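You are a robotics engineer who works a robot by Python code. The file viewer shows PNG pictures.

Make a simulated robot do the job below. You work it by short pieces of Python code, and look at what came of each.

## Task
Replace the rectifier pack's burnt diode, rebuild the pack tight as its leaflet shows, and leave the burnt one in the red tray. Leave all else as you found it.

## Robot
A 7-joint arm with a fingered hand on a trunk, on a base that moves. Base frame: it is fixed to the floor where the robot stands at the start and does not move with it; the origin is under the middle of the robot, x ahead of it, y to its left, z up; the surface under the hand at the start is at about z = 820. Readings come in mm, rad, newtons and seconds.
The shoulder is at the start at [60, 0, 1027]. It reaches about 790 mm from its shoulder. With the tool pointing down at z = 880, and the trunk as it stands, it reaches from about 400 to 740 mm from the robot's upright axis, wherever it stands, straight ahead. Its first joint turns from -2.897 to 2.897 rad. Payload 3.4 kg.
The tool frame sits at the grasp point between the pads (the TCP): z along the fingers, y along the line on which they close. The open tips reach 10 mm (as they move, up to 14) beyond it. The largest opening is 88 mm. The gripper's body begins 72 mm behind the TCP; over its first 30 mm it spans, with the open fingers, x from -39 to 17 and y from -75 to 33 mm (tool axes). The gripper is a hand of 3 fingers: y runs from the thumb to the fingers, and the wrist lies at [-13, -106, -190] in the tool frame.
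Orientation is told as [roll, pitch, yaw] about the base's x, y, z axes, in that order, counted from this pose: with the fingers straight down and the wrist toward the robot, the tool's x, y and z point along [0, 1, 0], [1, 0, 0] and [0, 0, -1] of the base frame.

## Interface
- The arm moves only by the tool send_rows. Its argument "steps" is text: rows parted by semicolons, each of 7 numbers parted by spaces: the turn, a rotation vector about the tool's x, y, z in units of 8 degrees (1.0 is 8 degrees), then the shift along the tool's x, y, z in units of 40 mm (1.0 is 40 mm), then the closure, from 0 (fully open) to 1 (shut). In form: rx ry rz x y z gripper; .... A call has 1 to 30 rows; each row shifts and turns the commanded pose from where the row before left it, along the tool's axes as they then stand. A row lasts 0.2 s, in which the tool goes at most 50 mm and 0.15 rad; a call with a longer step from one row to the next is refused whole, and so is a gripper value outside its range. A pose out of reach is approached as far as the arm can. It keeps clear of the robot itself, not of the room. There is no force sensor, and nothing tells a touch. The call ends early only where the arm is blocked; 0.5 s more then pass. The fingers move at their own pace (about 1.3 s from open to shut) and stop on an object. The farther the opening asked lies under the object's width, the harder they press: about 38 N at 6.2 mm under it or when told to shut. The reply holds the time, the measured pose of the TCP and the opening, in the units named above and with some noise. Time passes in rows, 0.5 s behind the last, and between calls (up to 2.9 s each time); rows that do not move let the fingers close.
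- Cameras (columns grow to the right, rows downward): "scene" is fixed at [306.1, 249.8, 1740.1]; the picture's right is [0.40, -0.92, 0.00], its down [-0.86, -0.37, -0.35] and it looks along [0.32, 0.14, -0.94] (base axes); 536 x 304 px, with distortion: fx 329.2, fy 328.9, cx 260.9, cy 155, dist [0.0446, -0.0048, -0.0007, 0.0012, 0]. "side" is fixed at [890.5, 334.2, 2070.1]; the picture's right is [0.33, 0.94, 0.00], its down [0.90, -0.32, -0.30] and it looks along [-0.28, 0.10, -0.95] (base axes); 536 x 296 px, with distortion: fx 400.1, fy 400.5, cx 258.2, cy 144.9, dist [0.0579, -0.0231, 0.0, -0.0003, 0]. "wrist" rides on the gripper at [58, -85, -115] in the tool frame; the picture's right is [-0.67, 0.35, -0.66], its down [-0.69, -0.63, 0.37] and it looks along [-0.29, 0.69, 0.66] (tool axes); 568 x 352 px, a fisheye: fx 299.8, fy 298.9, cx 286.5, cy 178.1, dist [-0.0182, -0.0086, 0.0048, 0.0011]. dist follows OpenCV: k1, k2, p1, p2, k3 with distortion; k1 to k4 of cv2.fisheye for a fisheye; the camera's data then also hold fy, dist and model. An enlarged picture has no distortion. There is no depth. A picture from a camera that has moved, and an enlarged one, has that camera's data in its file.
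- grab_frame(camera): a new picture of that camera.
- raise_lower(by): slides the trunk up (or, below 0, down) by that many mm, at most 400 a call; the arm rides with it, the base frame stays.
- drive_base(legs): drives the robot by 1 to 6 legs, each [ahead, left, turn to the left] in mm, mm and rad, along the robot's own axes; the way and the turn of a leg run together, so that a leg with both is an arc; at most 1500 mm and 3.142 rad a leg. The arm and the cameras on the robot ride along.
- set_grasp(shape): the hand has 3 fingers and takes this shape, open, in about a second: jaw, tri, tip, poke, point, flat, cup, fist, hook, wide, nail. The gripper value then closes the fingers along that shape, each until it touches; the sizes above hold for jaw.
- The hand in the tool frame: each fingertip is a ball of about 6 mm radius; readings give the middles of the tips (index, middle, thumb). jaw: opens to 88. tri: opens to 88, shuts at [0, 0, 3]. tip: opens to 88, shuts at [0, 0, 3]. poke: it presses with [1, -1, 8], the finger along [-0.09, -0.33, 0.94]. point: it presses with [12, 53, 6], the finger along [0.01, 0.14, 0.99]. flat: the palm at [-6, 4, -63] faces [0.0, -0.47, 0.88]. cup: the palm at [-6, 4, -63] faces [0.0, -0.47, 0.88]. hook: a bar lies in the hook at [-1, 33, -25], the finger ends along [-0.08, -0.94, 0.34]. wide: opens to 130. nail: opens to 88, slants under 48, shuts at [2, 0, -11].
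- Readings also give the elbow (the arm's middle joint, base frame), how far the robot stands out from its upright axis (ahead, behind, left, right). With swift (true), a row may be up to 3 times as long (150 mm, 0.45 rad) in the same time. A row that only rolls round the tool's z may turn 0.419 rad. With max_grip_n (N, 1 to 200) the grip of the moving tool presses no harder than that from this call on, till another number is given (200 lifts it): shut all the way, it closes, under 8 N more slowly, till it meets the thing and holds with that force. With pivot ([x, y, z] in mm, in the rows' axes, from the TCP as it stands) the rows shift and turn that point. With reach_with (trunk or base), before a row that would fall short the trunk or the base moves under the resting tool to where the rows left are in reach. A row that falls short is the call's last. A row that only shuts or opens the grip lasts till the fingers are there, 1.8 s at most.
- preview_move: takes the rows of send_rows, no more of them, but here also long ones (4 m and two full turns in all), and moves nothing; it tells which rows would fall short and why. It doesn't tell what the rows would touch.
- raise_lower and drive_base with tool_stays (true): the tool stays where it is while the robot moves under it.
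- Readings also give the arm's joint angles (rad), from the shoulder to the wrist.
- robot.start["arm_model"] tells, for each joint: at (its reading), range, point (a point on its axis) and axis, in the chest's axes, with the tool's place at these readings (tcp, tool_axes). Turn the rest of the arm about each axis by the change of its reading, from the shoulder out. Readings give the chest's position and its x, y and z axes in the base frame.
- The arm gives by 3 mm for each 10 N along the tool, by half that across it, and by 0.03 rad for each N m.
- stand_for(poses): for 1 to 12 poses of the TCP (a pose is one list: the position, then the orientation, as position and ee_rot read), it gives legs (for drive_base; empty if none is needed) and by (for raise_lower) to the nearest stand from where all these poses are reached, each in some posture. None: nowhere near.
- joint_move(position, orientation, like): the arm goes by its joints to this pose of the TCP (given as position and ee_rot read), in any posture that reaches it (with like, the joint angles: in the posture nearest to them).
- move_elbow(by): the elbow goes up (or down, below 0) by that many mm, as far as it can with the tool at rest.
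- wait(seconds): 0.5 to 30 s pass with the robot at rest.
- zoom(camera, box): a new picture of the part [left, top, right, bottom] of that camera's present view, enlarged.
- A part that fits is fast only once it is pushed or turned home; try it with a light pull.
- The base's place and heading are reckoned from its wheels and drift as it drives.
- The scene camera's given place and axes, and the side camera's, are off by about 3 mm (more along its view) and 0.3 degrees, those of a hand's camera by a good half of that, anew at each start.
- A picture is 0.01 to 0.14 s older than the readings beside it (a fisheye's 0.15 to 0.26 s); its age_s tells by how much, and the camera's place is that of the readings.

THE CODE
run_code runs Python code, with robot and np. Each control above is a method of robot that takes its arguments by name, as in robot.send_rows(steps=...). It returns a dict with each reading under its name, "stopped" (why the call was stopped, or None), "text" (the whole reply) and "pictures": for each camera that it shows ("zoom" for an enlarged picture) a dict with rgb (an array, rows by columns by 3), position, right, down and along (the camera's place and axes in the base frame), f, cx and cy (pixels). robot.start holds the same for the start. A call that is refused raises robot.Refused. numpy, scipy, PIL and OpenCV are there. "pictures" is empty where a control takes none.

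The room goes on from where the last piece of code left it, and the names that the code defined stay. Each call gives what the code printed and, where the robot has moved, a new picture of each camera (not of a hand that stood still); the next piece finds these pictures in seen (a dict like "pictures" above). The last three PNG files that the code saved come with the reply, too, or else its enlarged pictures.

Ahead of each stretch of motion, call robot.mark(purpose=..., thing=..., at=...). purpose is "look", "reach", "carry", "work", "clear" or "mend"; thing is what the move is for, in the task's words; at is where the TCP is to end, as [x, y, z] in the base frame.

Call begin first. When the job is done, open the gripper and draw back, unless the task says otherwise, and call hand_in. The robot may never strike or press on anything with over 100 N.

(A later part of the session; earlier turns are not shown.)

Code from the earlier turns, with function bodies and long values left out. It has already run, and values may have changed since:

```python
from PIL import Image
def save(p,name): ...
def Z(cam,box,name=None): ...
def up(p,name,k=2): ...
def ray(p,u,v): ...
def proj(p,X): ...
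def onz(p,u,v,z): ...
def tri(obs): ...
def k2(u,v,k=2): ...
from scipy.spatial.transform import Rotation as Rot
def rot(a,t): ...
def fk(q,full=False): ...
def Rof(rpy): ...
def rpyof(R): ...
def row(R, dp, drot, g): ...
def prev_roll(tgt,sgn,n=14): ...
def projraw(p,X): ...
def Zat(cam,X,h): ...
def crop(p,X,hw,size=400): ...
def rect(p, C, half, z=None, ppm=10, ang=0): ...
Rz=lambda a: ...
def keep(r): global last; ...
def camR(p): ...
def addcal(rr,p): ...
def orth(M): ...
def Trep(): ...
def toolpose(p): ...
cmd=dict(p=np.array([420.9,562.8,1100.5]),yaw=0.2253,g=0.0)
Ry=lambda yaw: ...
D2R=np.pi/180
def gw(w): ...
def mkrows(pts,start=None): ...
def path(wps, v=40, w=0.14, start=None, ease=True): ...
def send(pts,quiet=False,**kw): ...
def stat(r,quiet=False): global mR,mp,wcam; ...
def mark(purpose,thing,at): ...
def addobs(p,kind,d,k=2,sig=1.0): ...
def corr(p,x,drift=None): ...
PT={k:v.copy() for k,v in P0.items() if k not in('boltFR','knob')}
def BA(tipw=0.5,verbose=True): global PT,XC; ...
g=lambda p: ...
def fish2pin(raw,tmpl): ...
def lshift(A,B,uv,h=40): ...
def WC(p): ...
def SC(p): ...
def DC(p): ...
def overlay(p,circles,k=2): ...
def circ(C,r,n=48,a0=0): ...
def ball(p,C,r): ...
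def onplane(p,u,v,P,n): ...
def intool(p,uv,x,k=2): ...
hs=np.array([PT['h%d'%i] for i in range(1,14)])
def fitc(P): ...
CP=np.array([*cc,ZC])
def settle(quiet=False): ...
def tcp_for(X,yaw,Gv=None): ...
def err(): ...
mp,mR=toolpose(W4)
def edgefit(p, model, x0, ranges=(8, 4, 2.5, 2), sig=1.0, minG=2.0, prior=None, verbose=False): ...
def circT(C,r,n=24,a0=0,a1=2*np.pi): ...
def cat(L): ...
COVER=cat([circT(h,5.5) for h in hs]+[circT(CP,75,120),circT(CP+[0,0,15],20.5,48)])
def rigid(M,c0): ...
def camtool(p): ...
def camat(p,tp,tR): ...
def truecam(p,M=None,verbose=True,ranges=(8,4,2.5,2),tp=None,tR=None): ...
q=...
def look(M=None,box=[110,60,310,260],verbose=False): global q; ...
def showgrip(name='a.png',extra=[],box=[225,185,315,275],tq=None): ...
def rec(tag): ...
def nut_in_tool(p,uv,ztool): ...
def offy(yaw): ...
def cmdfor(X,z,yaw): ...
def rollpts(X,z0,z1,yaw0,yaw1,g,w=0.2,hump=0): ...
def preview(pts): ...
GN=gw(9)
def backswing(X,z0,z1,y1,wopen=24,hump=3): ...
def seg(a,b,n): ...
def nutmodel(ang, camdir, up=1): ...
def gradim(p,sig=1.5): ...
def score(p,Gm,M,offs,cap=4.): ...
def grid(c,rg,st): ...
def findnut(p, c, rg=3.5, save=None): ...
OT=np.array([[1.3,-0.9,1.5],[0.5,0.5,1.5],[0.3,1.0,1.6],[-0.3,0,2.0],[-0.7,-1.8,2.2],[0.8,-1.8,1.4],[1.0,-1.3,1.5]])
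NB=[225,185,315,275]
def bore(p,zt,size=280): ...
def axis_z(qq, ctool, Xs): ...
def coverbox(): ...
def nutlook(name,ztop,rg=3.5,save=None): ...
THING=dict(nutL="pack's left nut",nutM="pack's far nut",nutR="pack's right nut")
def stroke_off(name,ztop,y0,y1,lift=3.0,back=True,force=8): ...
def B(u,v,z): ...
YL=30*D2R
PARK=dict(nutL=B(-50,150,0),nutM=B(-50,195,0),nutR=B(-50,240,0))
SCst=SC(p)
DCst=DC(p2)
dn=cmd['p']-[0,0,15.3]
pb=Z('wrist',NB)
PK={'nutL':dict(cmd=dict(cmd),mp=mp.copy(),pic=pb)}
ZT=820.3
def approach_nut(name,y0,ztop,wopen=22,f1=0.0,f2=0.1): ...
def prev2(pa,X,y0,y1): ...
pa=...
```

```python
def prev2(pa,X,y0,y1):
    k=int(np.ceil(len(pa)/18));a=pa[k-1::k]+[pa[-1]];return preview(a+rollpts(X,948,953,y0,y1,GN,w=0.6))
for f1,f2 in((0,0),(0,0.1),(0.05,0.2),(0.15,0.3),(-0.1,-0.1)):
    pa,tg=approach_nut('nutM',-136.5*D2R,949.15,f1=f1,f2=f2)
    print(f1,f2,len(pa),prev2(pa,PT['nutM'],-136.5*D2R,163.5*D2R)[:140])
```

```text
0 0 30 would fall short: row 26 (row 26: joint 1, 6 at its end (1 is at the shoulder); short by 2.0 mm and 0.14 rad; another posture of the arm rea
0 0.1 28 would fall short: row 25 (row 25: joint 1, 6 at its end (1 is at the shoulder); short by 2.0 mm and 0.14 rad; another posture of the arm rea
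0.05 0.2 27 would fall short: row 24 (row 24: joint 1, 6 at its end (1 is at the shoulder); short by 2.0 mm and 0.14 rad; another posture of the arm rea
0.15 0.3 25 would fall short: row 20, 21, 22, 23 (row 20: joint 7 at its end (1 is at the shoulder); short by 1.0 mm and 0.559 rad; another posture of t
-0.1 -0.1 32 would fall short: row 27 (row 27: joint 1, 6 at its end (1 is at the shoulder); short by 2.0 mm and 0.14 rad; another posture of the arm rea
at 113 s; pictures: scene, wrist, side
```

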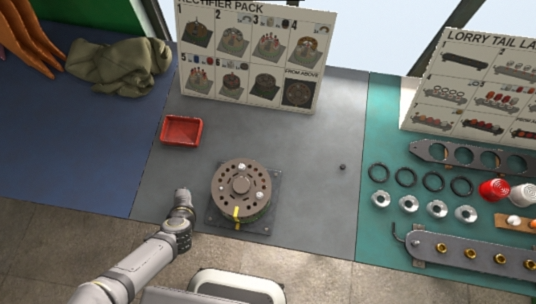

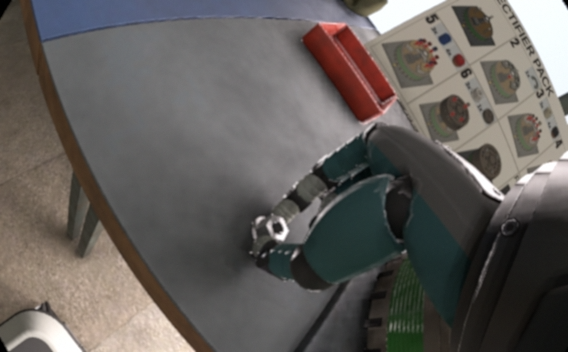

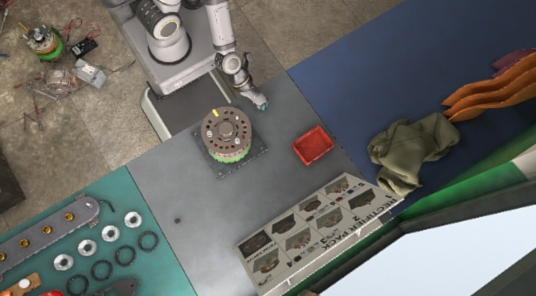

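```python
pa,tg=approach_nut('nutM',-136.5*D2R,949.15,f1=0,f2=0.1)
mark('reach',THING['nutM'],tg)
r=send(pa,quiet=True);r=settle();print(r['text'].split('joints allow')[-1][:60])
p,c,rel,z=nutlook('nutM',949.15,save='a.png')
print(preview(rollpts(PT['nutM'],948,950,cmd['yaw'],163.5*D2R,GN,w=0.22)))
p=Zat('scene',PARK['nutL']+[0,0,830],12);up(p,'b.png')
```

```text
t 120.9 cmd [527.96 394.12 946.15] -136.5 err [-1.17 -1.96  2.7 ] mrad [1.9 4.5 0.2] w 22.7 [[0.0, 17.7, 3.1], [-6.7, -3.1, -40.5], [-0.2, -16.5, 1.7]] q [ 2.48 -1.08  1.98  1.03  0.47  1.96  2.27] trunk 90.0
t: 120.9
position: [526.1, 393.7, 950.0]
ee_rot: [-0.004, -0
true-cmd [-0.01 -2.13  3.28] mrad [2.9 6.5 6.1]
  nut in tool [-0.67 -1.75  0.28] rel 26.5 abs 10.0 score 2.85 | top by axis 948.31 (expected 949.15) side -0.27
would fall short: row 25 (row 25: joint 1, 6 at its end (1 is at the shoulder); short by 2.0 mm and 0.105 rad; another posture of the arm reaches the last pose; with reach_with the robot looks for a place from which the rows are in reach)
at 121 s; pictures: scene, wrist, side, a.png, b.png
```

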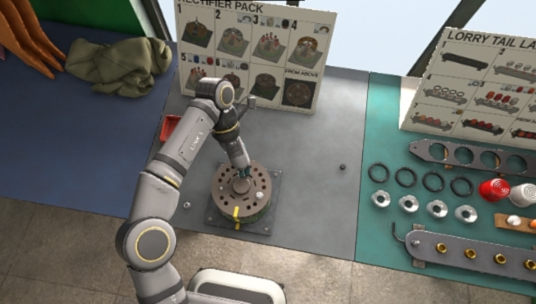

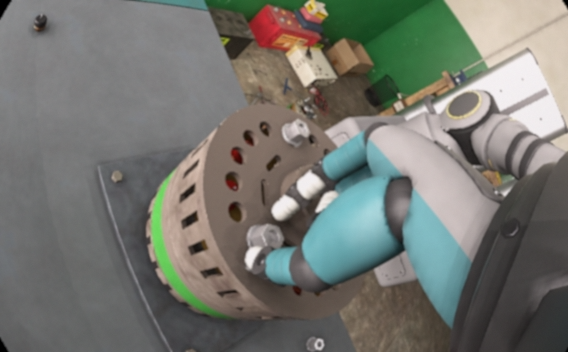

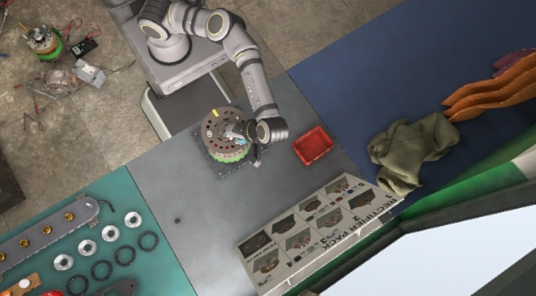

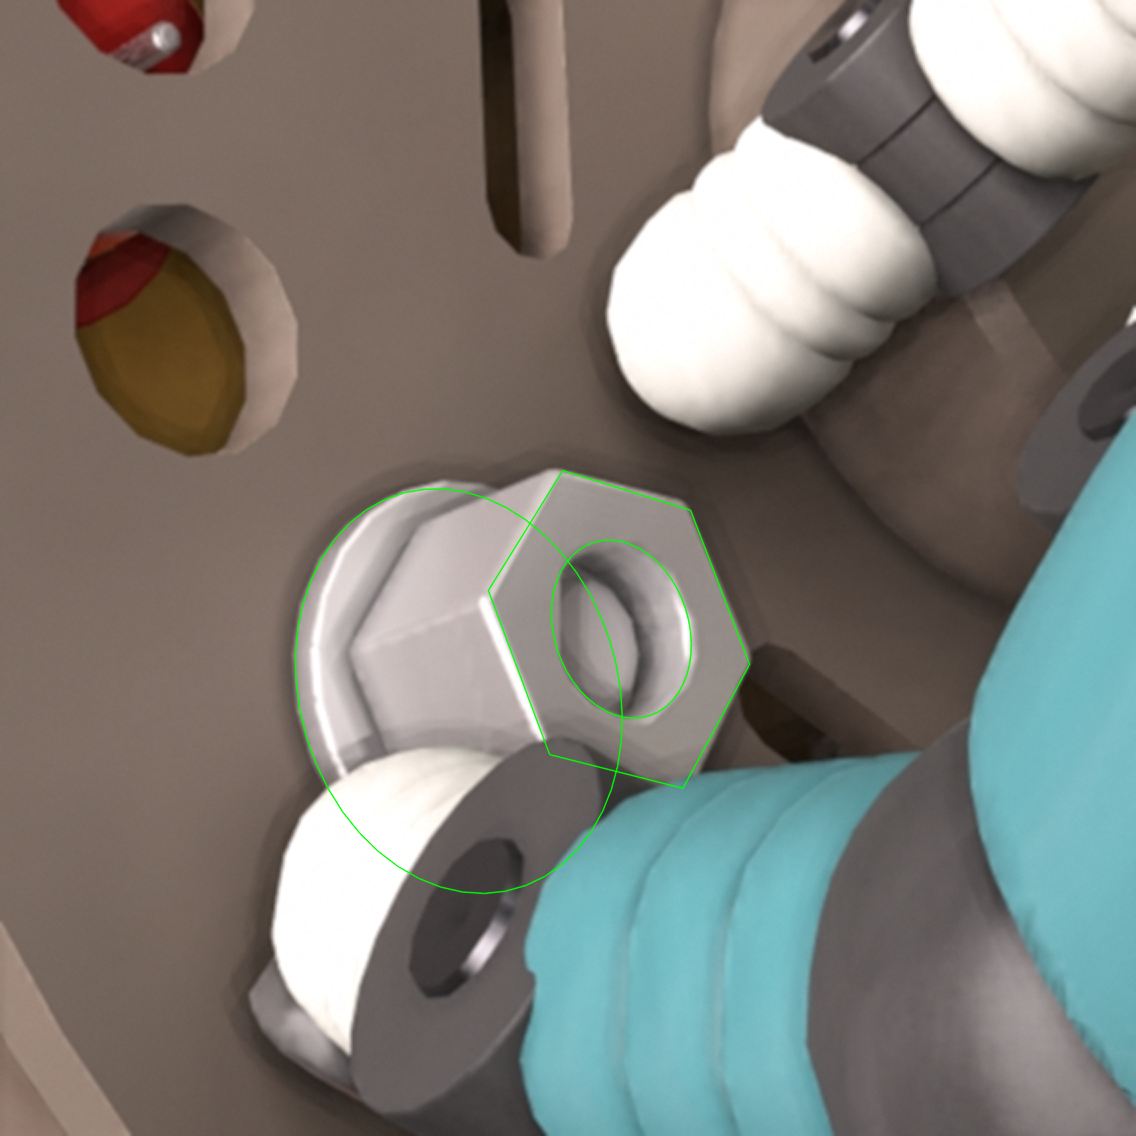

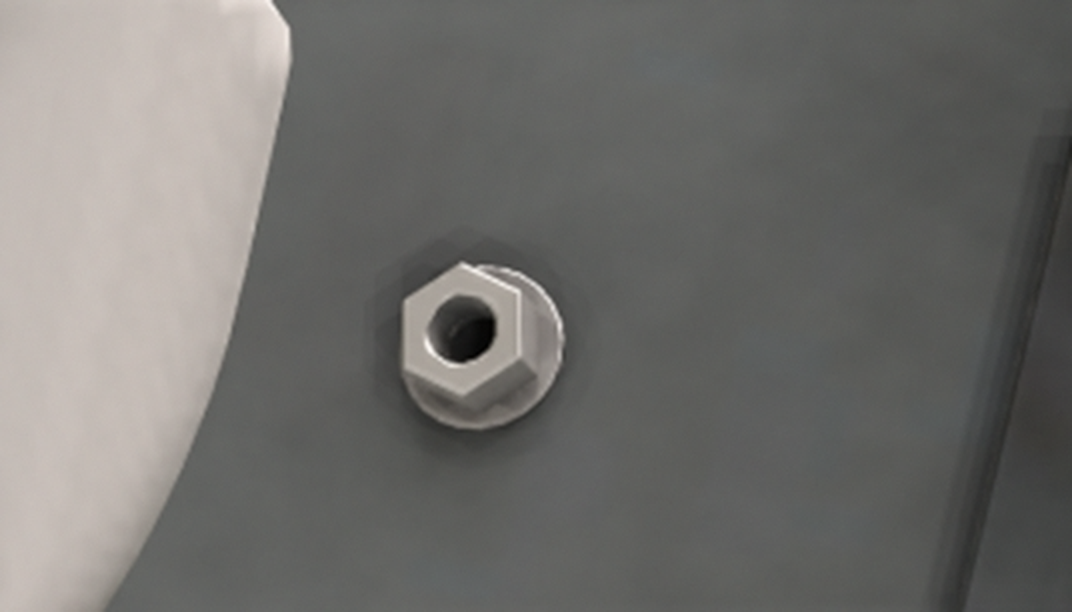

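```python
COVSH=(q['tp']+q['tR']@c-PT['nutM'])*[1,1,0];print(COVSH)
OT_L=OT.copy()
OT=OT_L.copy();OT[0]=[-0.3,-1.8,3.0];OT[1]=[0,-1.0,2.5];OT[2]=[0,-0.5,2.2]
print(preview(rollpts(PT['nutM'],948,950,cmd['yaw'],155*D2R,GN,w=0.22)))
zt,z=stroke_off('nutM',949.15,None,155*D2R,lift=0,back=False)
```

```text
[-0.29 -0.27  0.  ]
every row is in reach
true-cmd [ 0.02 -2.1   3.33] mrad [2.6 5.8 6.4]
  nut in tool [-0.68 -1.72  0.33] rel 26.3 abs 9.8 score 2.82 | top by axis 949.16 (expected 949.15) side -0.02
t 128.2 cmd [527.91 395.71 947.51] 155.0 err [-0.8  -1.13  2.14] mrad [-4.2 -6.1  1.2] w 9.8 [[0.7, 7.7, 3.1], [-8.4, -1.7, -47.6], [0.2, -11.3, 2.5]] q [ 2.86 -0.92  2.4   1.01  0.78  2.01 -2.79] trunk 90.0
true-cmd [-0.5  -2.36  2.87] mrad [-4.1 -7.  10.4]
  nut in tool [-0.81 -1.05  0.21] rel 16.7 abs 51.7 score 1.82 | top by axis 950.17 (expected 950.16) side 0.06
at 128 s; pictures: scene, wrist, side, a.png
```

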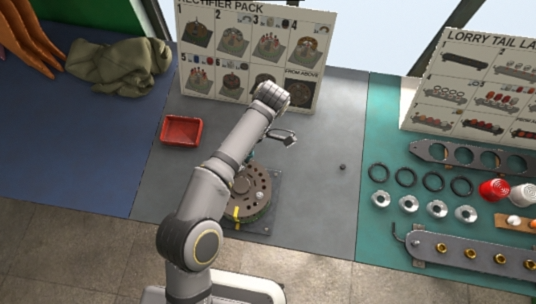

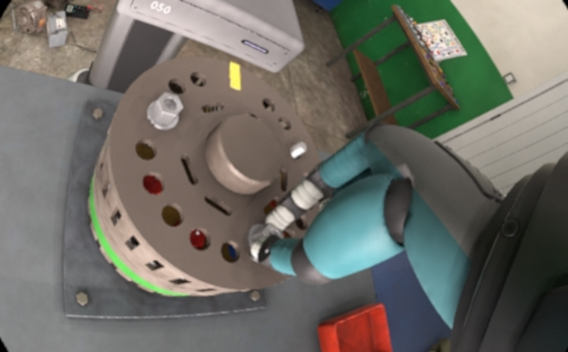

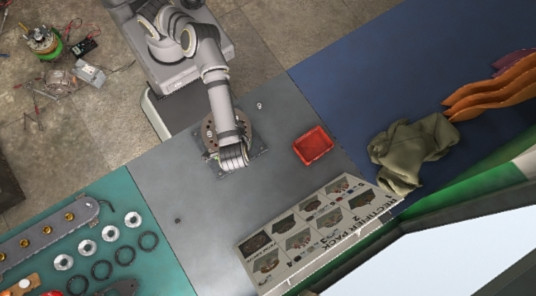

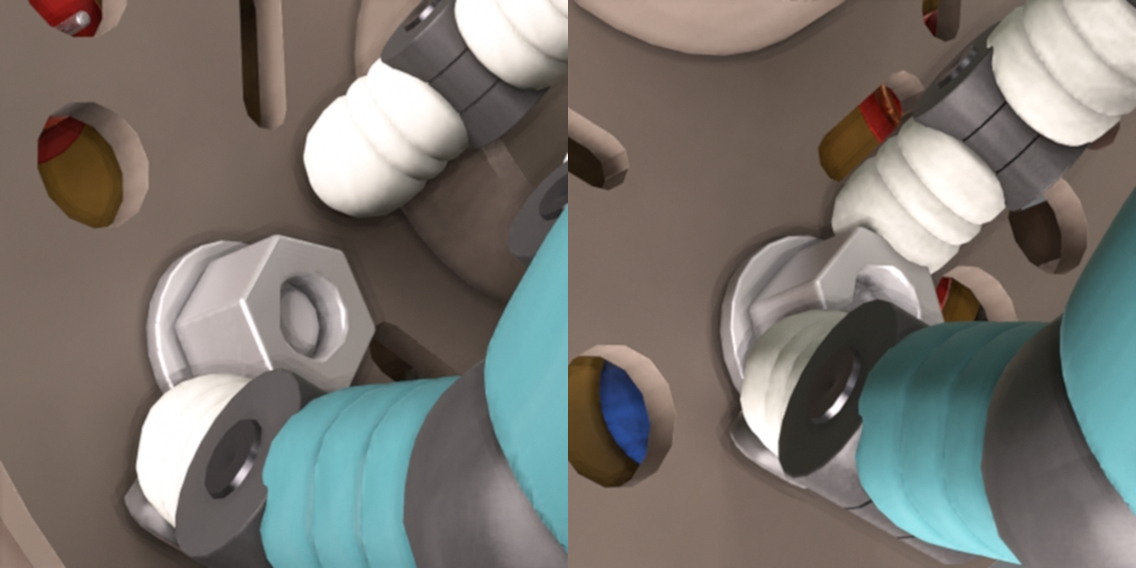

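```python
OT[5]=[-0.4,-1.9,2.4];OT[6]=[-0.4,-1.9,2.5]
def check(X,y0,y1):
    a=rollpts(X,950,950,cmd['yaw'],y0,0.7,w=0.4);return preview(a+rollpts(X,950,951,y0,y1,GN,w=0.4))
print(check(PT['nutM'],-138*D2R,153*D2R))
zt,z=stroke_off('nutM',950.15,-138*D2R,153*D2R,lift=0)
print(check(PT['nutM'],-138*D2R,153*D2R))
zt,z=stroke_off('nutM',zt,-138*D2R,153*D2R,lift=0)
```

```text
every row is in reach
Traceback (most recent call last):
  File "code62", line 6, in <module>
    zt,z=stroke_off('nutM',950.15,-138*D2R,153*D2R,lift=0)
         ~~~~~~~~~~^^^^^^^^^^^^^^^^^^^^^^^^^^^^^^^^^^^^^^^
  File "code53", line 7, in stroke_off
    pb=backswing(X,z0,ztop-1.2,y0,hump=max(0,954.5-ztop));mark('work',THING[name],pb[-1][0]);send(pb,quiet=True);settle(True)
                                                                                             ~~~~^^^^^^^^^^^^^^^
  File "code18", line 30, in send
    out=keep(robot.send_rows(steps='; '.join(rows),**kw))
             ~~~~~~~~~~~~~~~^^^^^^^^^^^^^^^^^^^^^^^^^^^^
Refused: row 13 steps farther than a row can; nothing moved
at 128 s; pictures: scene, wrist, side
```

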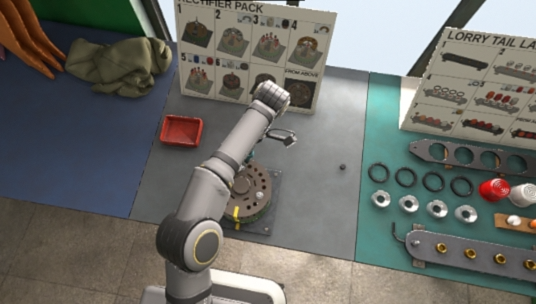

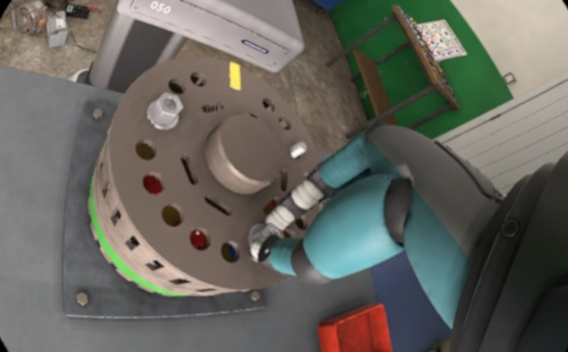

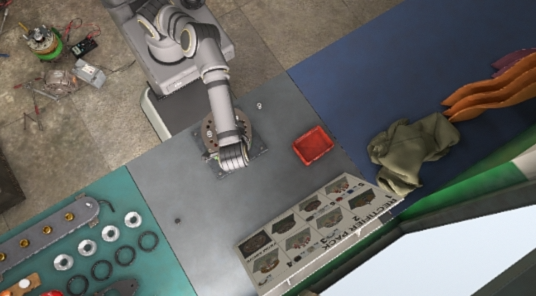

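```python
def legal(pts):
    out=[];c=(cmd['p'],cmd['yaw'],cmd['g'])
    for p,y,g in pts:
        d=np.linalg.norm(p-c[0]);a=abs(y-c[1]);n=1
        while not((d/n<=49.5 and a/n<=0.149) or (d/n<=1.5 and a/n<=0.415)):n+=1
        for i in range(1,n+1):out.append((c[0]+(p-c[0])*i/n,c[1]+(y-c[1])*i/n,g))
        c=(np.array(p),y,g)
    return out
_send=send
def send(pts,quiet=False,**kw): return _send(legal(pts),quiet,**kw)
def rollpts(X,z0,z1,yaw0,yaw1,g,w=0.2,hump=0):
    L=abs(yaw1-yaw0)/w;n=int(np.ceil(L+1-1e-6));st=np.ones(n);st[0]=st[-1]=0.5;s=np.cumsum(st)/st.sum()
    return [(cmdfor(X,z0+(z1-z0)*t+hump*min(1,3.5*t,3.5*(1-t)),yaw0+(yaw1-yaw0)*t),yaw0+(yaw1-yaw0)*t,g) for t in s]
zt,z=stroke_off('nutM',950.15,-138*D2R,153*D2R,lift=0)
print(check(PT['nutM'],-138*D2R,153*D2R))
zt,z=stroke_off('nutM',zt,-138*D2R,153*D2R,lift=0)
```

```text
true-cmd [-0.54 -1.21  3.75] mrad [-2.8 -1.4  7.9]
  nut in tool [ 0.61  0.17 -0.45] rel 13.9 abs 55.9 score 3.00 | top by axis 950.07 (expected 950.15) side -0.16
t 141.0 cmd [529.22 396.08 947.51] 153.0 err [-1.35 -1.43  4.45] mrad [-0.9 -3.2  1.5] w 13.6 [[1.4, 9.1, 1.9], [-7.1, -2.5, -49.5], [-0.4, -11.2, 2.5]] q [ 2.86 -0.92  2.37  1.    0.82  2.01 -2.77] trunk 90.0
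true-cmd [-1.26 -2.78  5.75] mrad [-10.8 -36.9   8.5]
  nut in tool [-1.71  2.56  2.1 ] rel 15.4 abs 48.4 score 1.82 | top by axis 954.58 (expected 951.16) side 0.96
every row is in reach
true-cmd [-0.17 -1.92  4.18] mrad [-4.5  4.6  2.9]
  nut in tool [ 0.24 -0.02 -0.02] rel 9.3 abs 51.3 score 2.86 | top by axis 950.85 (expected 951.16) side 0.17
t 152.9 cmd [529.22 396.08 948.52] 153.0 err [-1.46 -1.43  3.21] mrad [ 0.  -3.1  2.1] w 10.3 [[1.2, 8.9, 3.3], [-7.1, -2.9, -46.6], [-0.3, -12.2, 2.2]] q [ 2.86 -0.92  2.38  1.01  0.82  2.01 -2.77] trunk 90.0
true-cmd [-0.92 -2.76  3.43] mrad [ 0.6 -4.3  5.4]
  nut in tool [-0.31 -0.66 -0.22] rel 14.3 abs 47.3 score 2.26 | top by axis 951.65 (expected 952.17) side -0.06
at 153 s; pictures: scene, wrist, side, a.png
```

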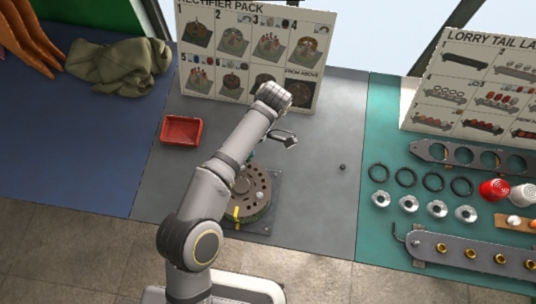

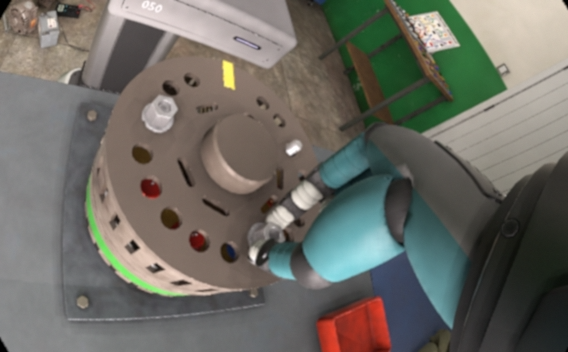

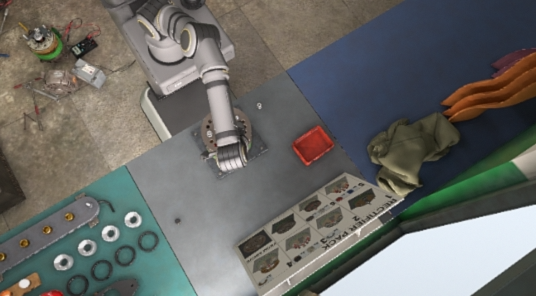

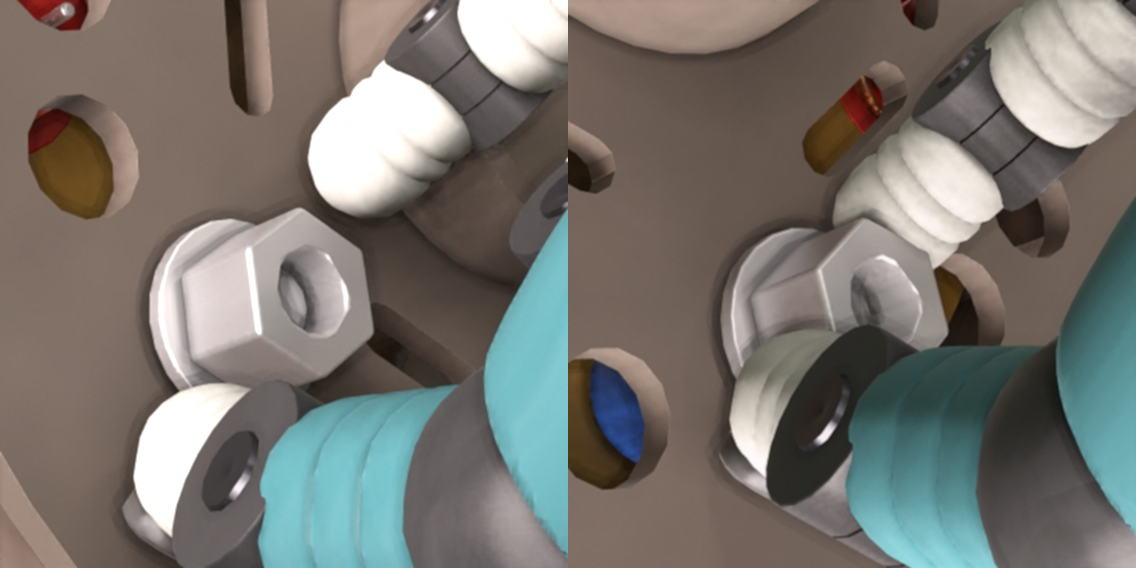

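```python
OT[0]=[-0.3,-1.5,3.3];OT[5]=[-0.6,-1.9,2.8];OT[6]=[-0.7,-1.9,3.0]
print(check(PT['nutM'],-138*D2R,153*D2R))
zt,z=stroke_off('nutM',951.95,-138*D2R,153*D2R,lift=0)
print(check(PT['nutM'],-138*D2R,153*D2R))
zt,z=stroke_off('nutM',zt,-138*D2R,153*D2R,lift=3)
```

```text
every row is in reach
true-cmd [-0.34 -1.96  3.46] mrad [-6.3  3.4  2.1]
  nut in tool [ 0.25 -0.21 -1.04] rel 9.5 abs 51.5 score 2.88 | top by axis 951.69 (expected 951.95) side 0.39
t 164.5 cmd [529.47 396.08 948.87] 153.0 err [-0.93 -0.74  2.28] mrad [-0.  -1.5  8.1] w 12.6 [[1.5, 9.7, 3.1], [-7.0, -1.6, -48.5], [0.5, -12.3, 2.3]] q [ 2.85 -0.93  2.34  1.    0.84  2.03 -2.78] trunk 90.0
true-cmd [-1.79 -2.65  5.1 ] mrad [  1.4 -34.8  11.4]
  nut in tool [-1.28  1.69  1.01] rel 17.6 abs 50.6 score 2.02 | top by axis 955.61 (expected 952.96) side 1.02
every row is in reach
true-cmd [ 0.44 -2.14  3.37] mrad [-5.7  4.4  0.9]
  nut in tool [-0.27  0.38 -1.13] rel 12.9 abs 54.9 score 2.97 | top by axis 952.74 (expected 952.96) side 0.58
t 176.5 cmd [529.47 396.08 952.88] 153.0 err [-1.93  0.43  1.29] mrad [ 1.8 -7.5  0.1] w 11.2 [[0.5, 9.3, 3.2], [-7.4, -2.1, -45.5], [0.1, -13.0, 1.9]] q [ 2.85 -0.92  2.35  1.01  0.83  2.02 -2.77] trunk 90.0
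true-cmd [-2.19 -0.97  1.27] mrad [ -2.1 -15.9 -24.7]
  nut in tool [-0.26 -0.65  0.18] rel 18.1 abs 51.1 score 2.28 | top by axis 955.74 (expected 953.97) side 0.11
at 177 s; pictures: scene, wrist, side, a.png
```

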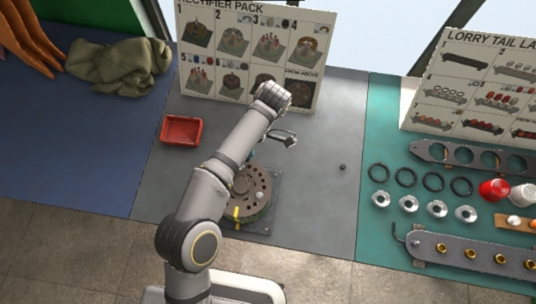

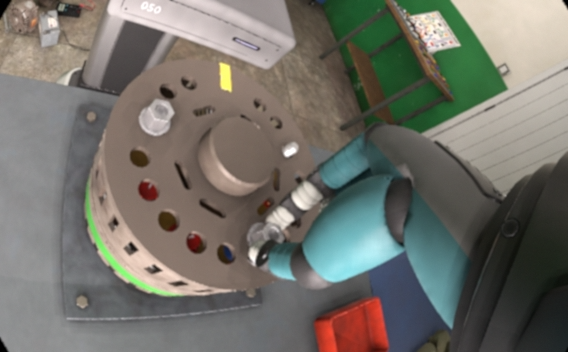

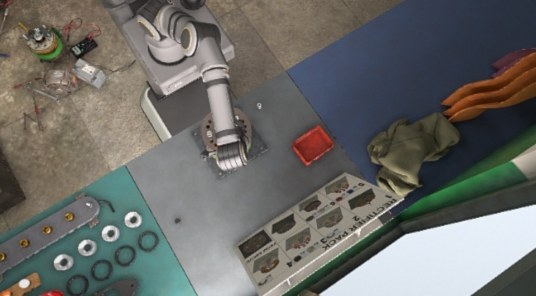

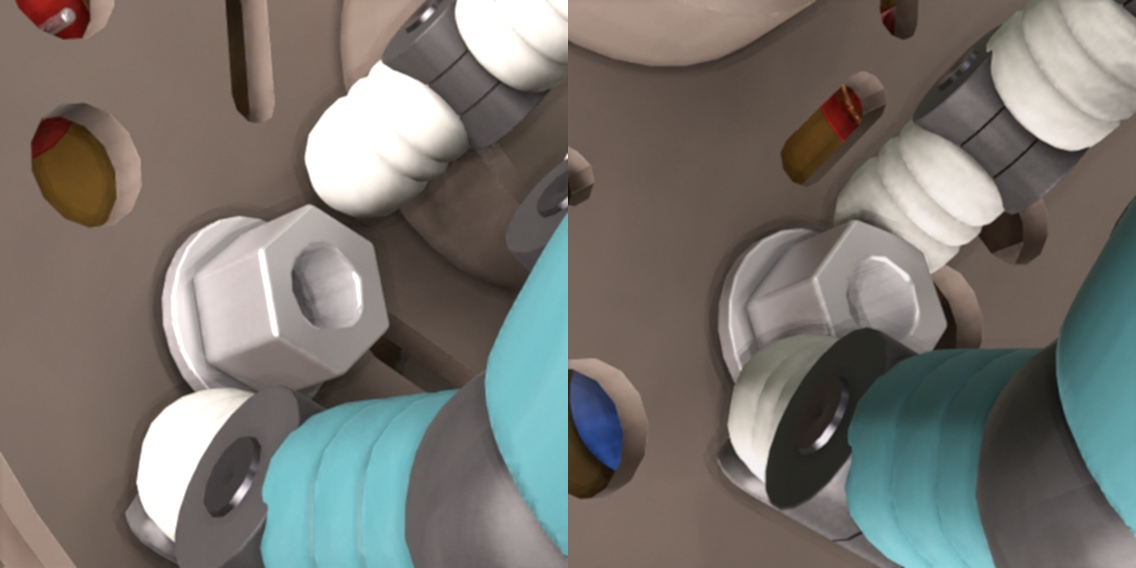

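```python
pw=q['pw']
def coverov(qq,name): Image.fromarray(overlay(qq,[circ(h,5.5) for h in hs]+[circ(CP,75,200),circ(CP+[0,0,15],20.5),circ(PT['nutR'],3.8),circ(PT['nutL']-[0,0,2.4],2.8)]+[circ(PT[b],4.5) for b in('boltFL','boltFR','boltBR','boltBL')])).save(name)
coverov(q,'a.png')
q2=truecam(pw,ranges=(14,10,8,4,2.5,2));print(q2['tp']-cmd['p'],Rot.from_matrix(q2['tR']@Ry(cmd['yaw']).T).as_rotvec()*1000)
coverov(camat(pw,mp,mR),'b.png')
```

```text
edgefit [-0.55  3.14 -1.17  1.58  2.39 -0.39] n 396 / 480 inl 302 med 0.57
[-1.38 -2.7   2.47] [ 0.2  -9.93  0.47]
at 177 s; pictures: a.png, b.png
```

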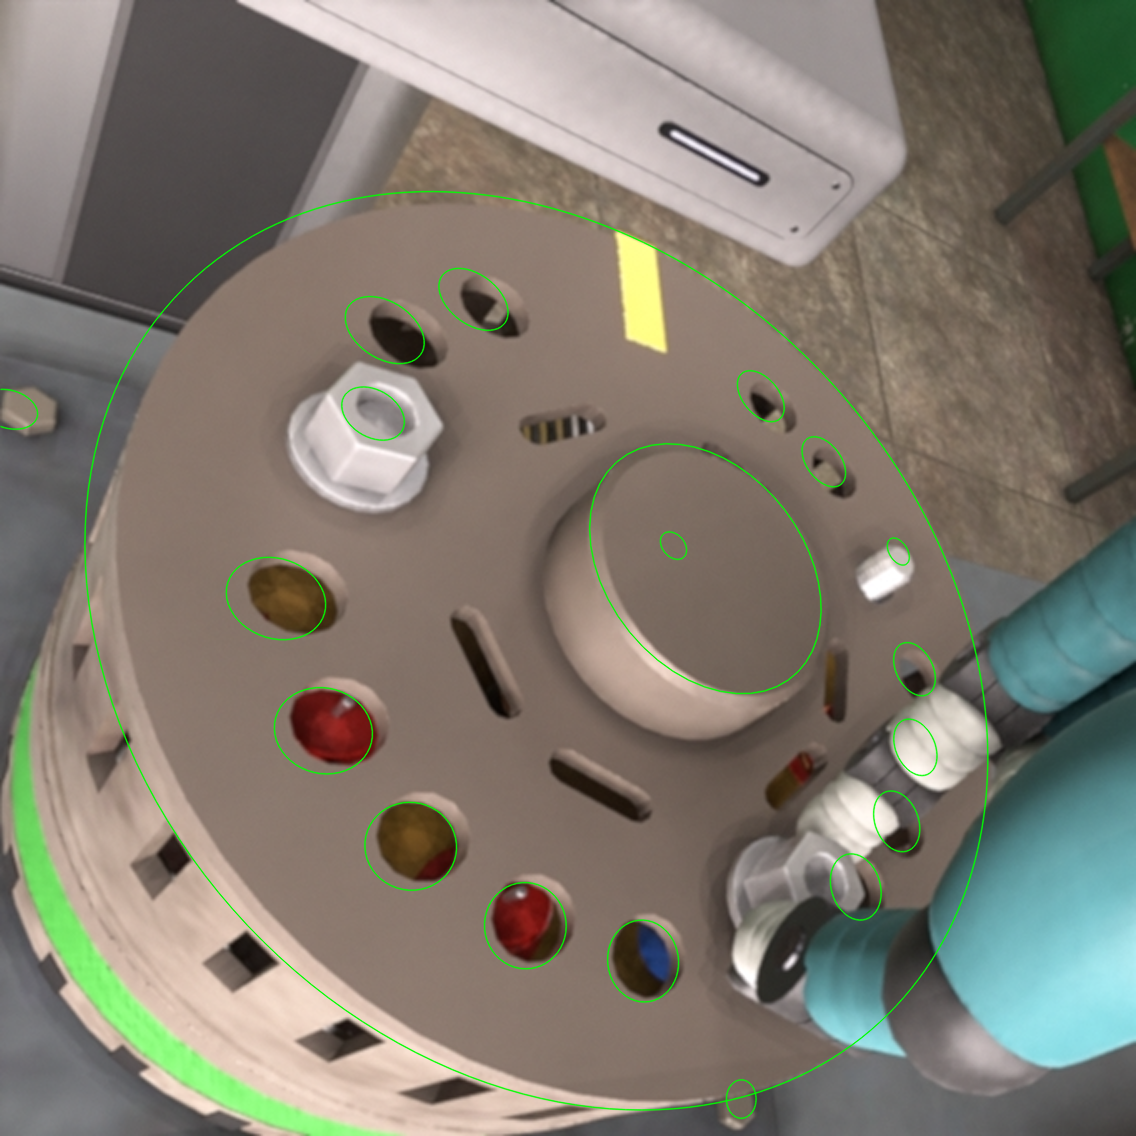

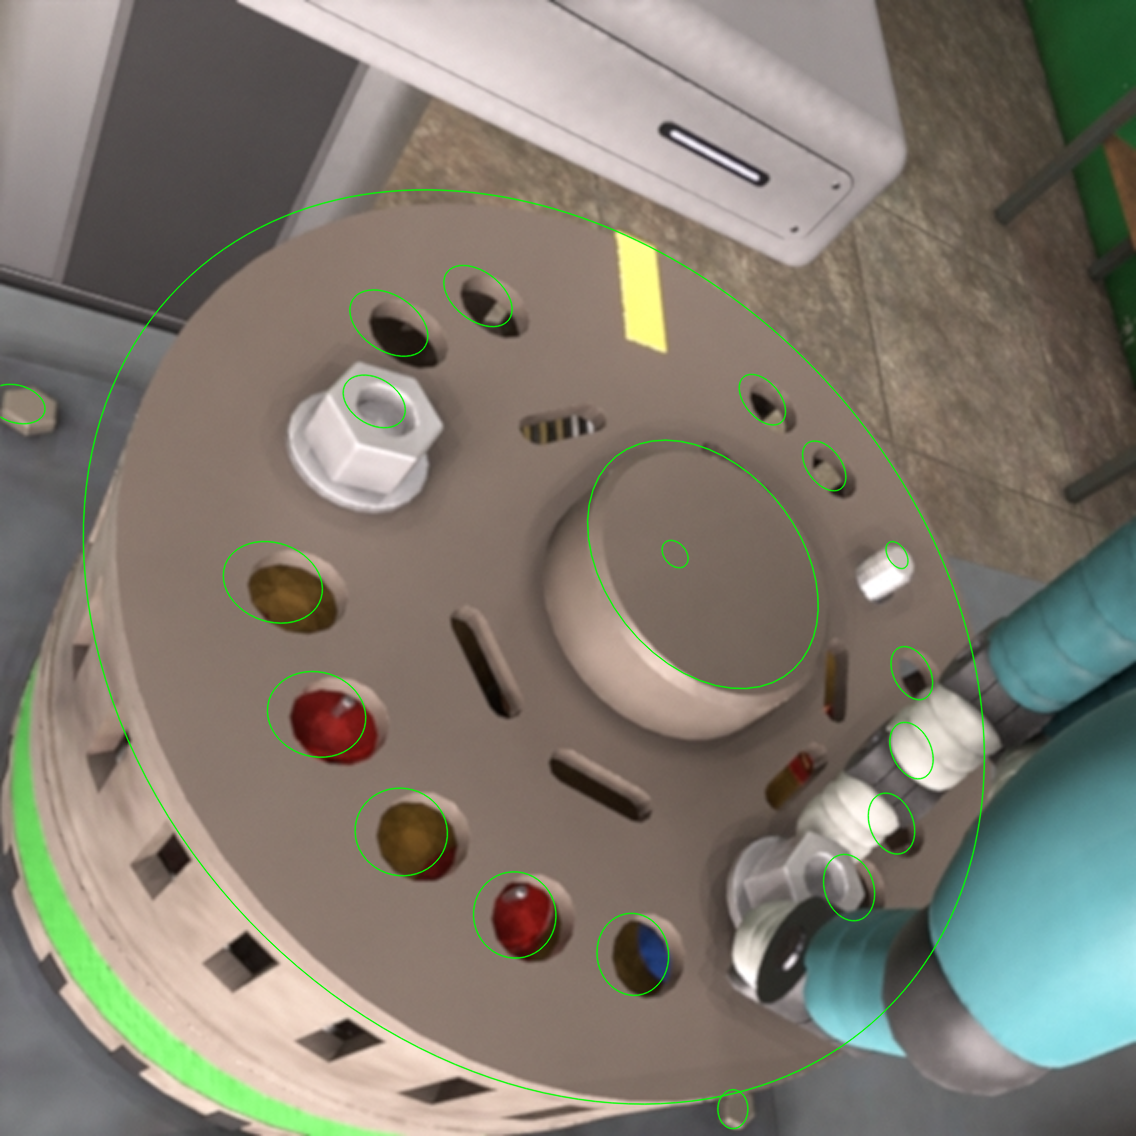

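```python
def truecam(p,M=None,verbose=True,ranges=(6,4,2.5,2),tp=None,tR=None,rg=4.5):
    if tp is None: tp,tR=toolpose(p)
    M=COVER if M is None else M
    qq=camat(p,tp,tR);Gm=gradim(p,2.0);offs=grid([0,0,0],rg,0.35)
    s=score(qq,Gm,M,offs,cap=3);tp=tp-offs[s.argmax()]
    qq=camat(p,tp,tR)
    x,n=edgefit(qq,rigid(M,tp),np.zeros(6),prior=np.array([2,2,2,4,4,5.]),verbose=verbose,ranges=ranges)
    R=Rot.from_rotvec(x[3:6]/1000).as_matrix()
    o=camat(p,tp-R.T@x[:3],R.T@tR);o['ninl']=n;return o
p,c,rel,z=nutlook('nutM',953.97,save='a.png');print(q['ninl'])
```

```text
true-cmd [-1.39 -2.73  2.52] mrad [  0.7 -10.5   0.4]
  nut in tool [-0.89  0.34  1.43] rel 18.0 abs 51.0 score 2.10 | top by axis 954.88 (expected 953.97) side 0.20
304
at 177 s; pictures: a.png
```

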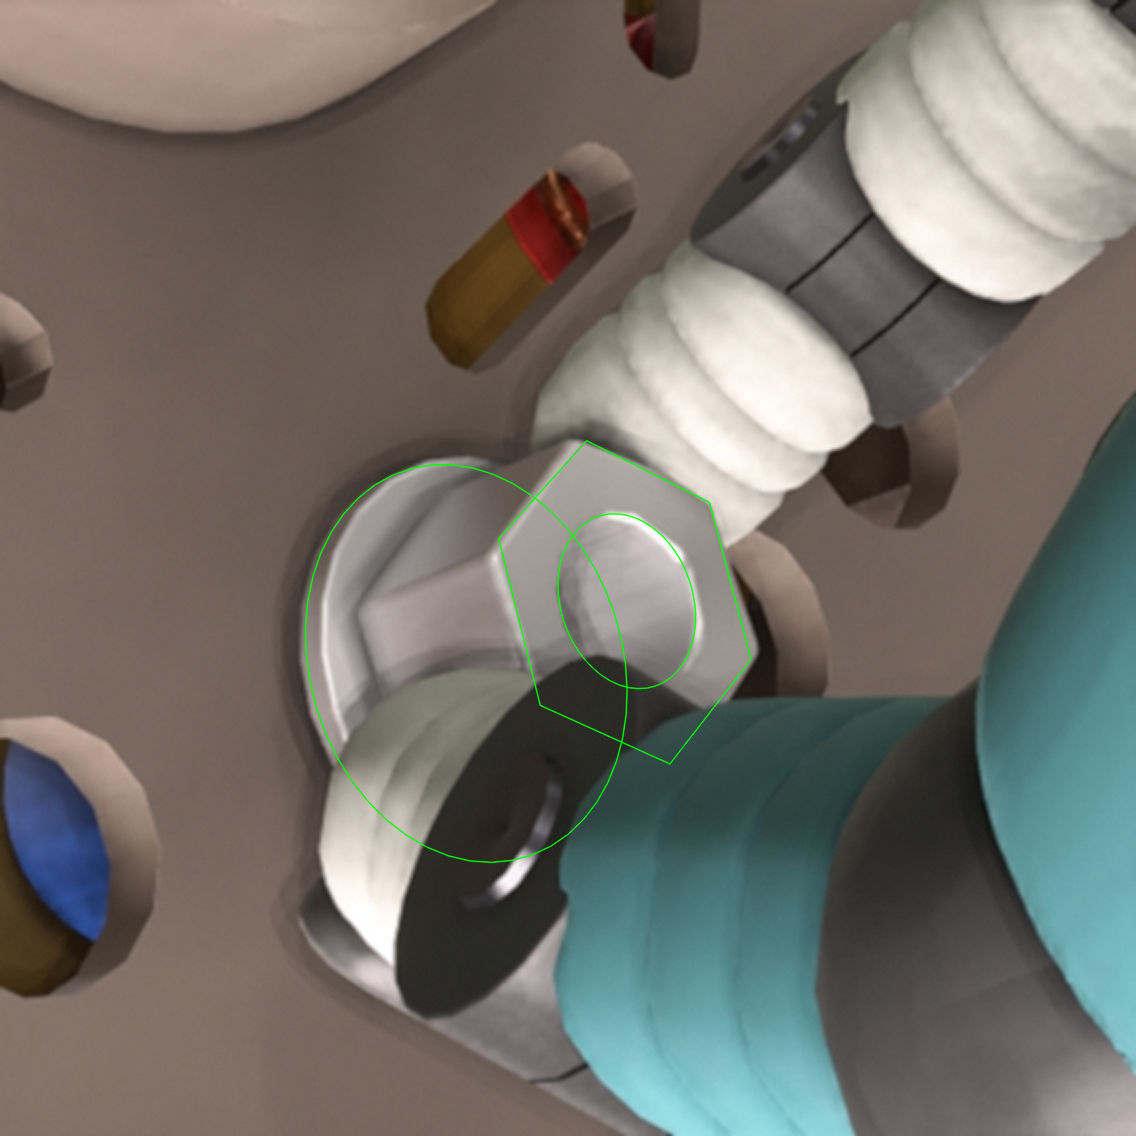

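```python
mark('work',THING['nutM'],cmd['p']+[0,0,3])
r=send([(cmd['p']+[0,0,1.5],cmd['yaw'],GN),(cmd['p']+[0,0,3],cmd['yaw'],GN)],quiet=True);r=settle()
p,c,rel,z=nutlook('nutM',956.5,save='a.png');print(q['ninl'])
```

```text
t 177.6 cmd [529.47 396.08 955.88] 153.0 err [-2.69 -1.4   0.64] mrad [-1.5 -6.9  2. ] w 10.8 [[0.5, 9.3, 3.2], [-7.4, -2.1, -45.5], [0.1, -13.0, 1.9]] q [ 2.85 -0.91  2.35  1.02  0.83  2.02 -2.78] trunk 90.0
true-cmd [-2.01 -3.34  0.97] mrad [-0.3 -9.6  0.4]
  nut in tool [-0.48 -0.2   0.35] rel 21.0 abs 54.0 score 2.18 | top by axis 956.37 (expected 956.50) side 1.07
306
at 178 s; pictures: scene, wrist, side, a.png
```

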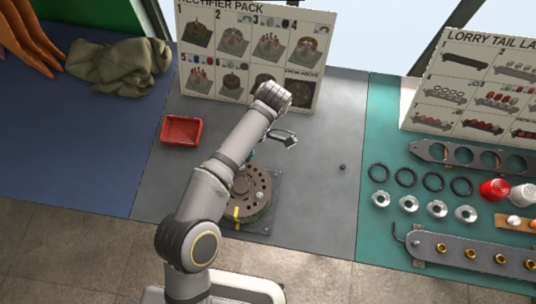

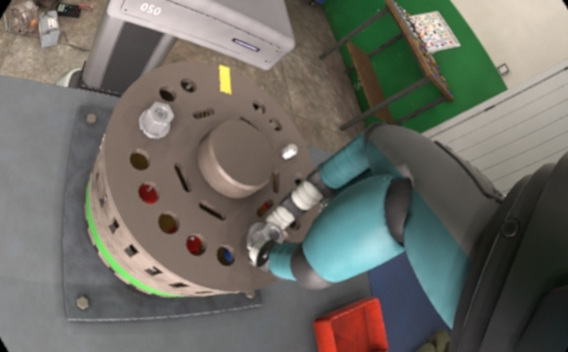

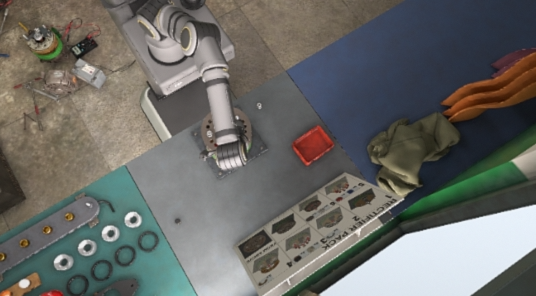

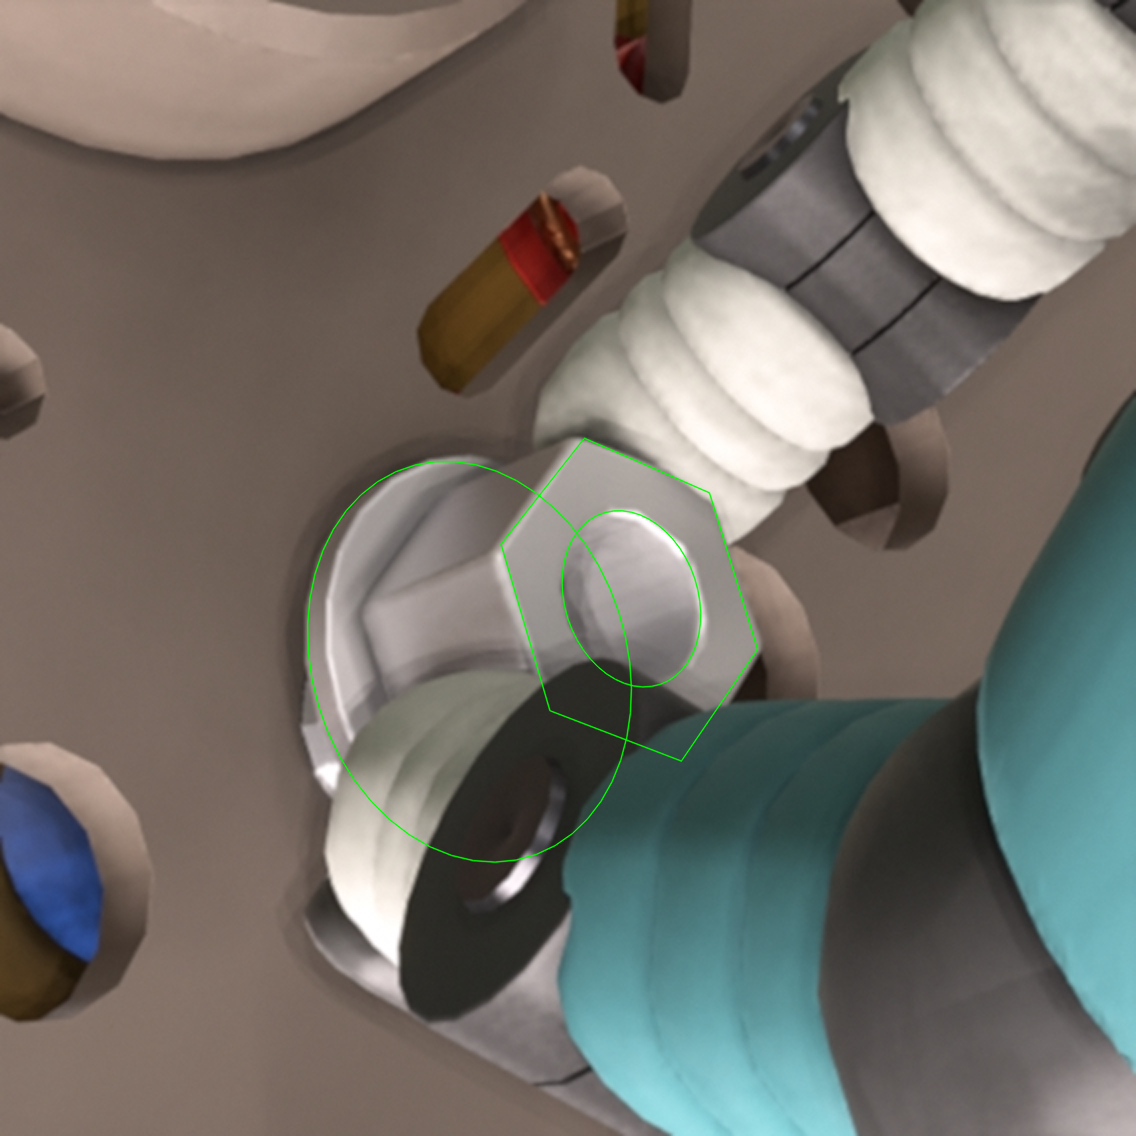

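```python
def park_nut(name,ztool,yl=YL):
    tg=PARK[name]+[0,0,ZT+11.4+ztool-0.7]-np.array([-1.3,-1.5,2.5])
    p0=cmd['p'];dxy=(tg-p0)*[1,1,0];y0=cmd['yaw']
    wps=[(p0+[0,0,10],None,None,8),(p0+[0,0,24]+0.05*dxy,y0-10*D2R,None,20),(tg*[1,1,0]+[0,0,972],yl+28*D2R,None),(tg*[1,1,0]+[0,0,895],yl,None),(tg+[0,0,16],None,None),(tg+[0,0,4],None,None,10),(tg,None,None,3)]
    pc=path(wps,v=40,w=0.145);print(len(pc),preview(pc[-30:]))
    mark('carry',THING[name],tg)
    send(pc+[(tg,yl,cmd['g'])])
    pa=Z('wrist',NB)
    mark('clear',THING[name],tg)
    send([(tg,yl,gw(24))],quiet=True);settle()
    pb=Z('wrist',NB);print(findnut(pb,[0,0,mp[2]-ZT-11.4]))
    Image.fromarray(np.hstack([pa['rgb'],pb['rgb']])).save('a.png')
    PK[name]=dict(cmd=dict(cmd),mp=mp.copy(),pic=pb)
park_nut('nutM',0.3)
```

```text
21 every row is in reach
t 182.7 cmd [391.71 553.66 828.8 ] 30.0 err [-4.48 -3.02  1.44] mrad [ -3.3 -10.1  -0.6] w 9.4 [[0.5, 9.3, 3.2], [-8.2, -2.7, -47.3], [0.6, -13.5, 1.7]] q [ 1.38 -0.64  1.9   2.4   2.01  0.34 -1.44] trunk 90.0
t 184.8 cmd [391.71 553.66 828.8 ] 30.0 err [-2.83 -2.28  0.98] mrad [ -2.5 -10.5   0.4] w 21.0 [[0.3, 15.8, 3.1], [-6.6, -3.6, -41.3], [-0.2, -15.2, 1.9]] q [ 1.38 -0.64  1.9   2.4   2.01  0.34 -1.44] trunk 90.0
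(array([-0.37,  1.15, -1.92]), np.float64(28.03113549933667), np.float64(2.891896198445456))
at 185 s; pictures: scene, wrist, side, a.png
```

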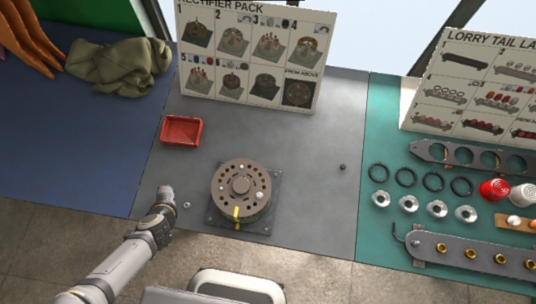

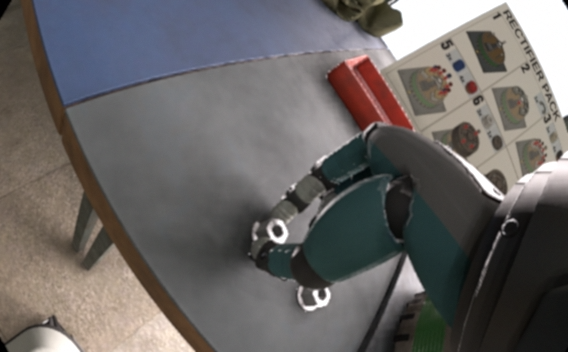

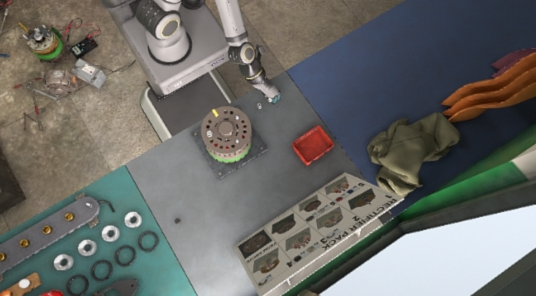

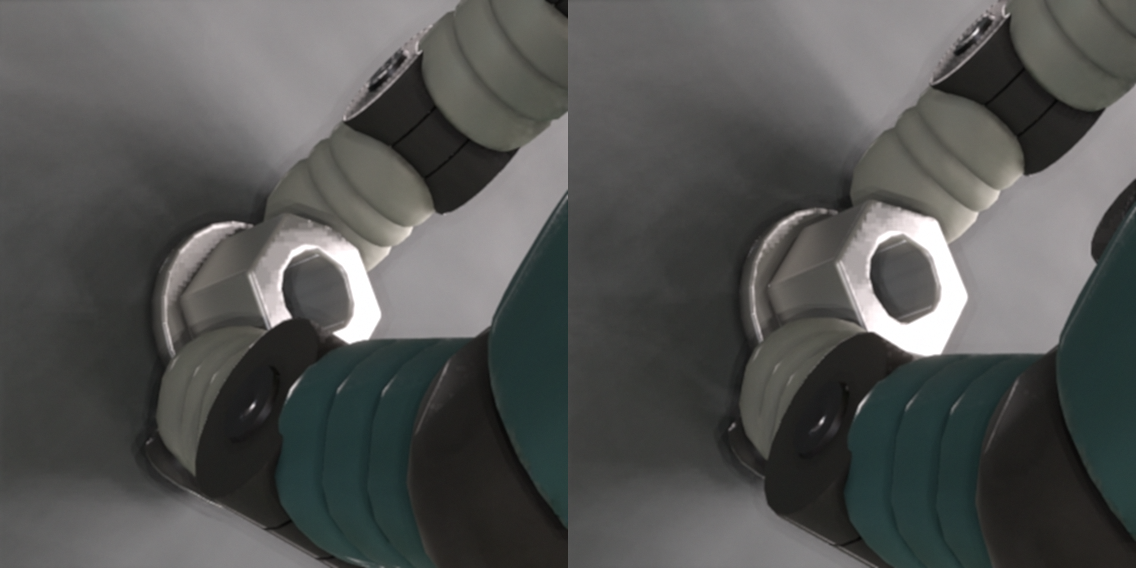

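```python
def approach_nut(name,y0,ztop,wopen=23,f1=0.0,f2=0.1,hover=24):
    X=PT[name];tg=cmdfor(X,ztop-1.2+hover,y0);p0=cmd['p'];yy=cmd['yaw']
    wps=[(p0+[0,0,16],None,None,12),(p0*[1,1,0]+[0,0,930],yy+(y0-yy)*f1,gw(wopen)),(p0*[1,1,0]*0.65+tg*[1,1,0]*0.35+[0,0,982],yy+(y0-yy)*f2,None),(tg,y0,None)]
    return path(wps,v=40,w=0.145),tg
OT[0]=[-0.5,-1.6,3.0]
for f2 in (0.05,0.15,0.25):
    pa,tg=approach_nut('nutR',-136.5*D2R,949.15,f2=f2);print(f2,len(pa),prev2(pa,PT['nutR'],-136.5*D2R,163.5*D2R)[:140])
```

```text
0.05 27 would fall short: row 20, 21, 22, 23, 24 (row 20: joint 7 at its end (1 is at the shoulder); short by 0.0 mm and 0.087 rad; another posture 
0.15 25 would fall short: row 19, 20, 21, 22, 23 (row 19: joint 7 at its end (1 is at the shoulder); short by 1.0 mm and 0.087 rad; another posture 
0.25 25 would fall short: row 19, 20, 21, 22, 23 (row 19: joint 7 at its end (1 is at the shoulder); short by 0.0 mm and 0.087 rad; another posture
at 185 s; pictures: scene, wrist, side
```

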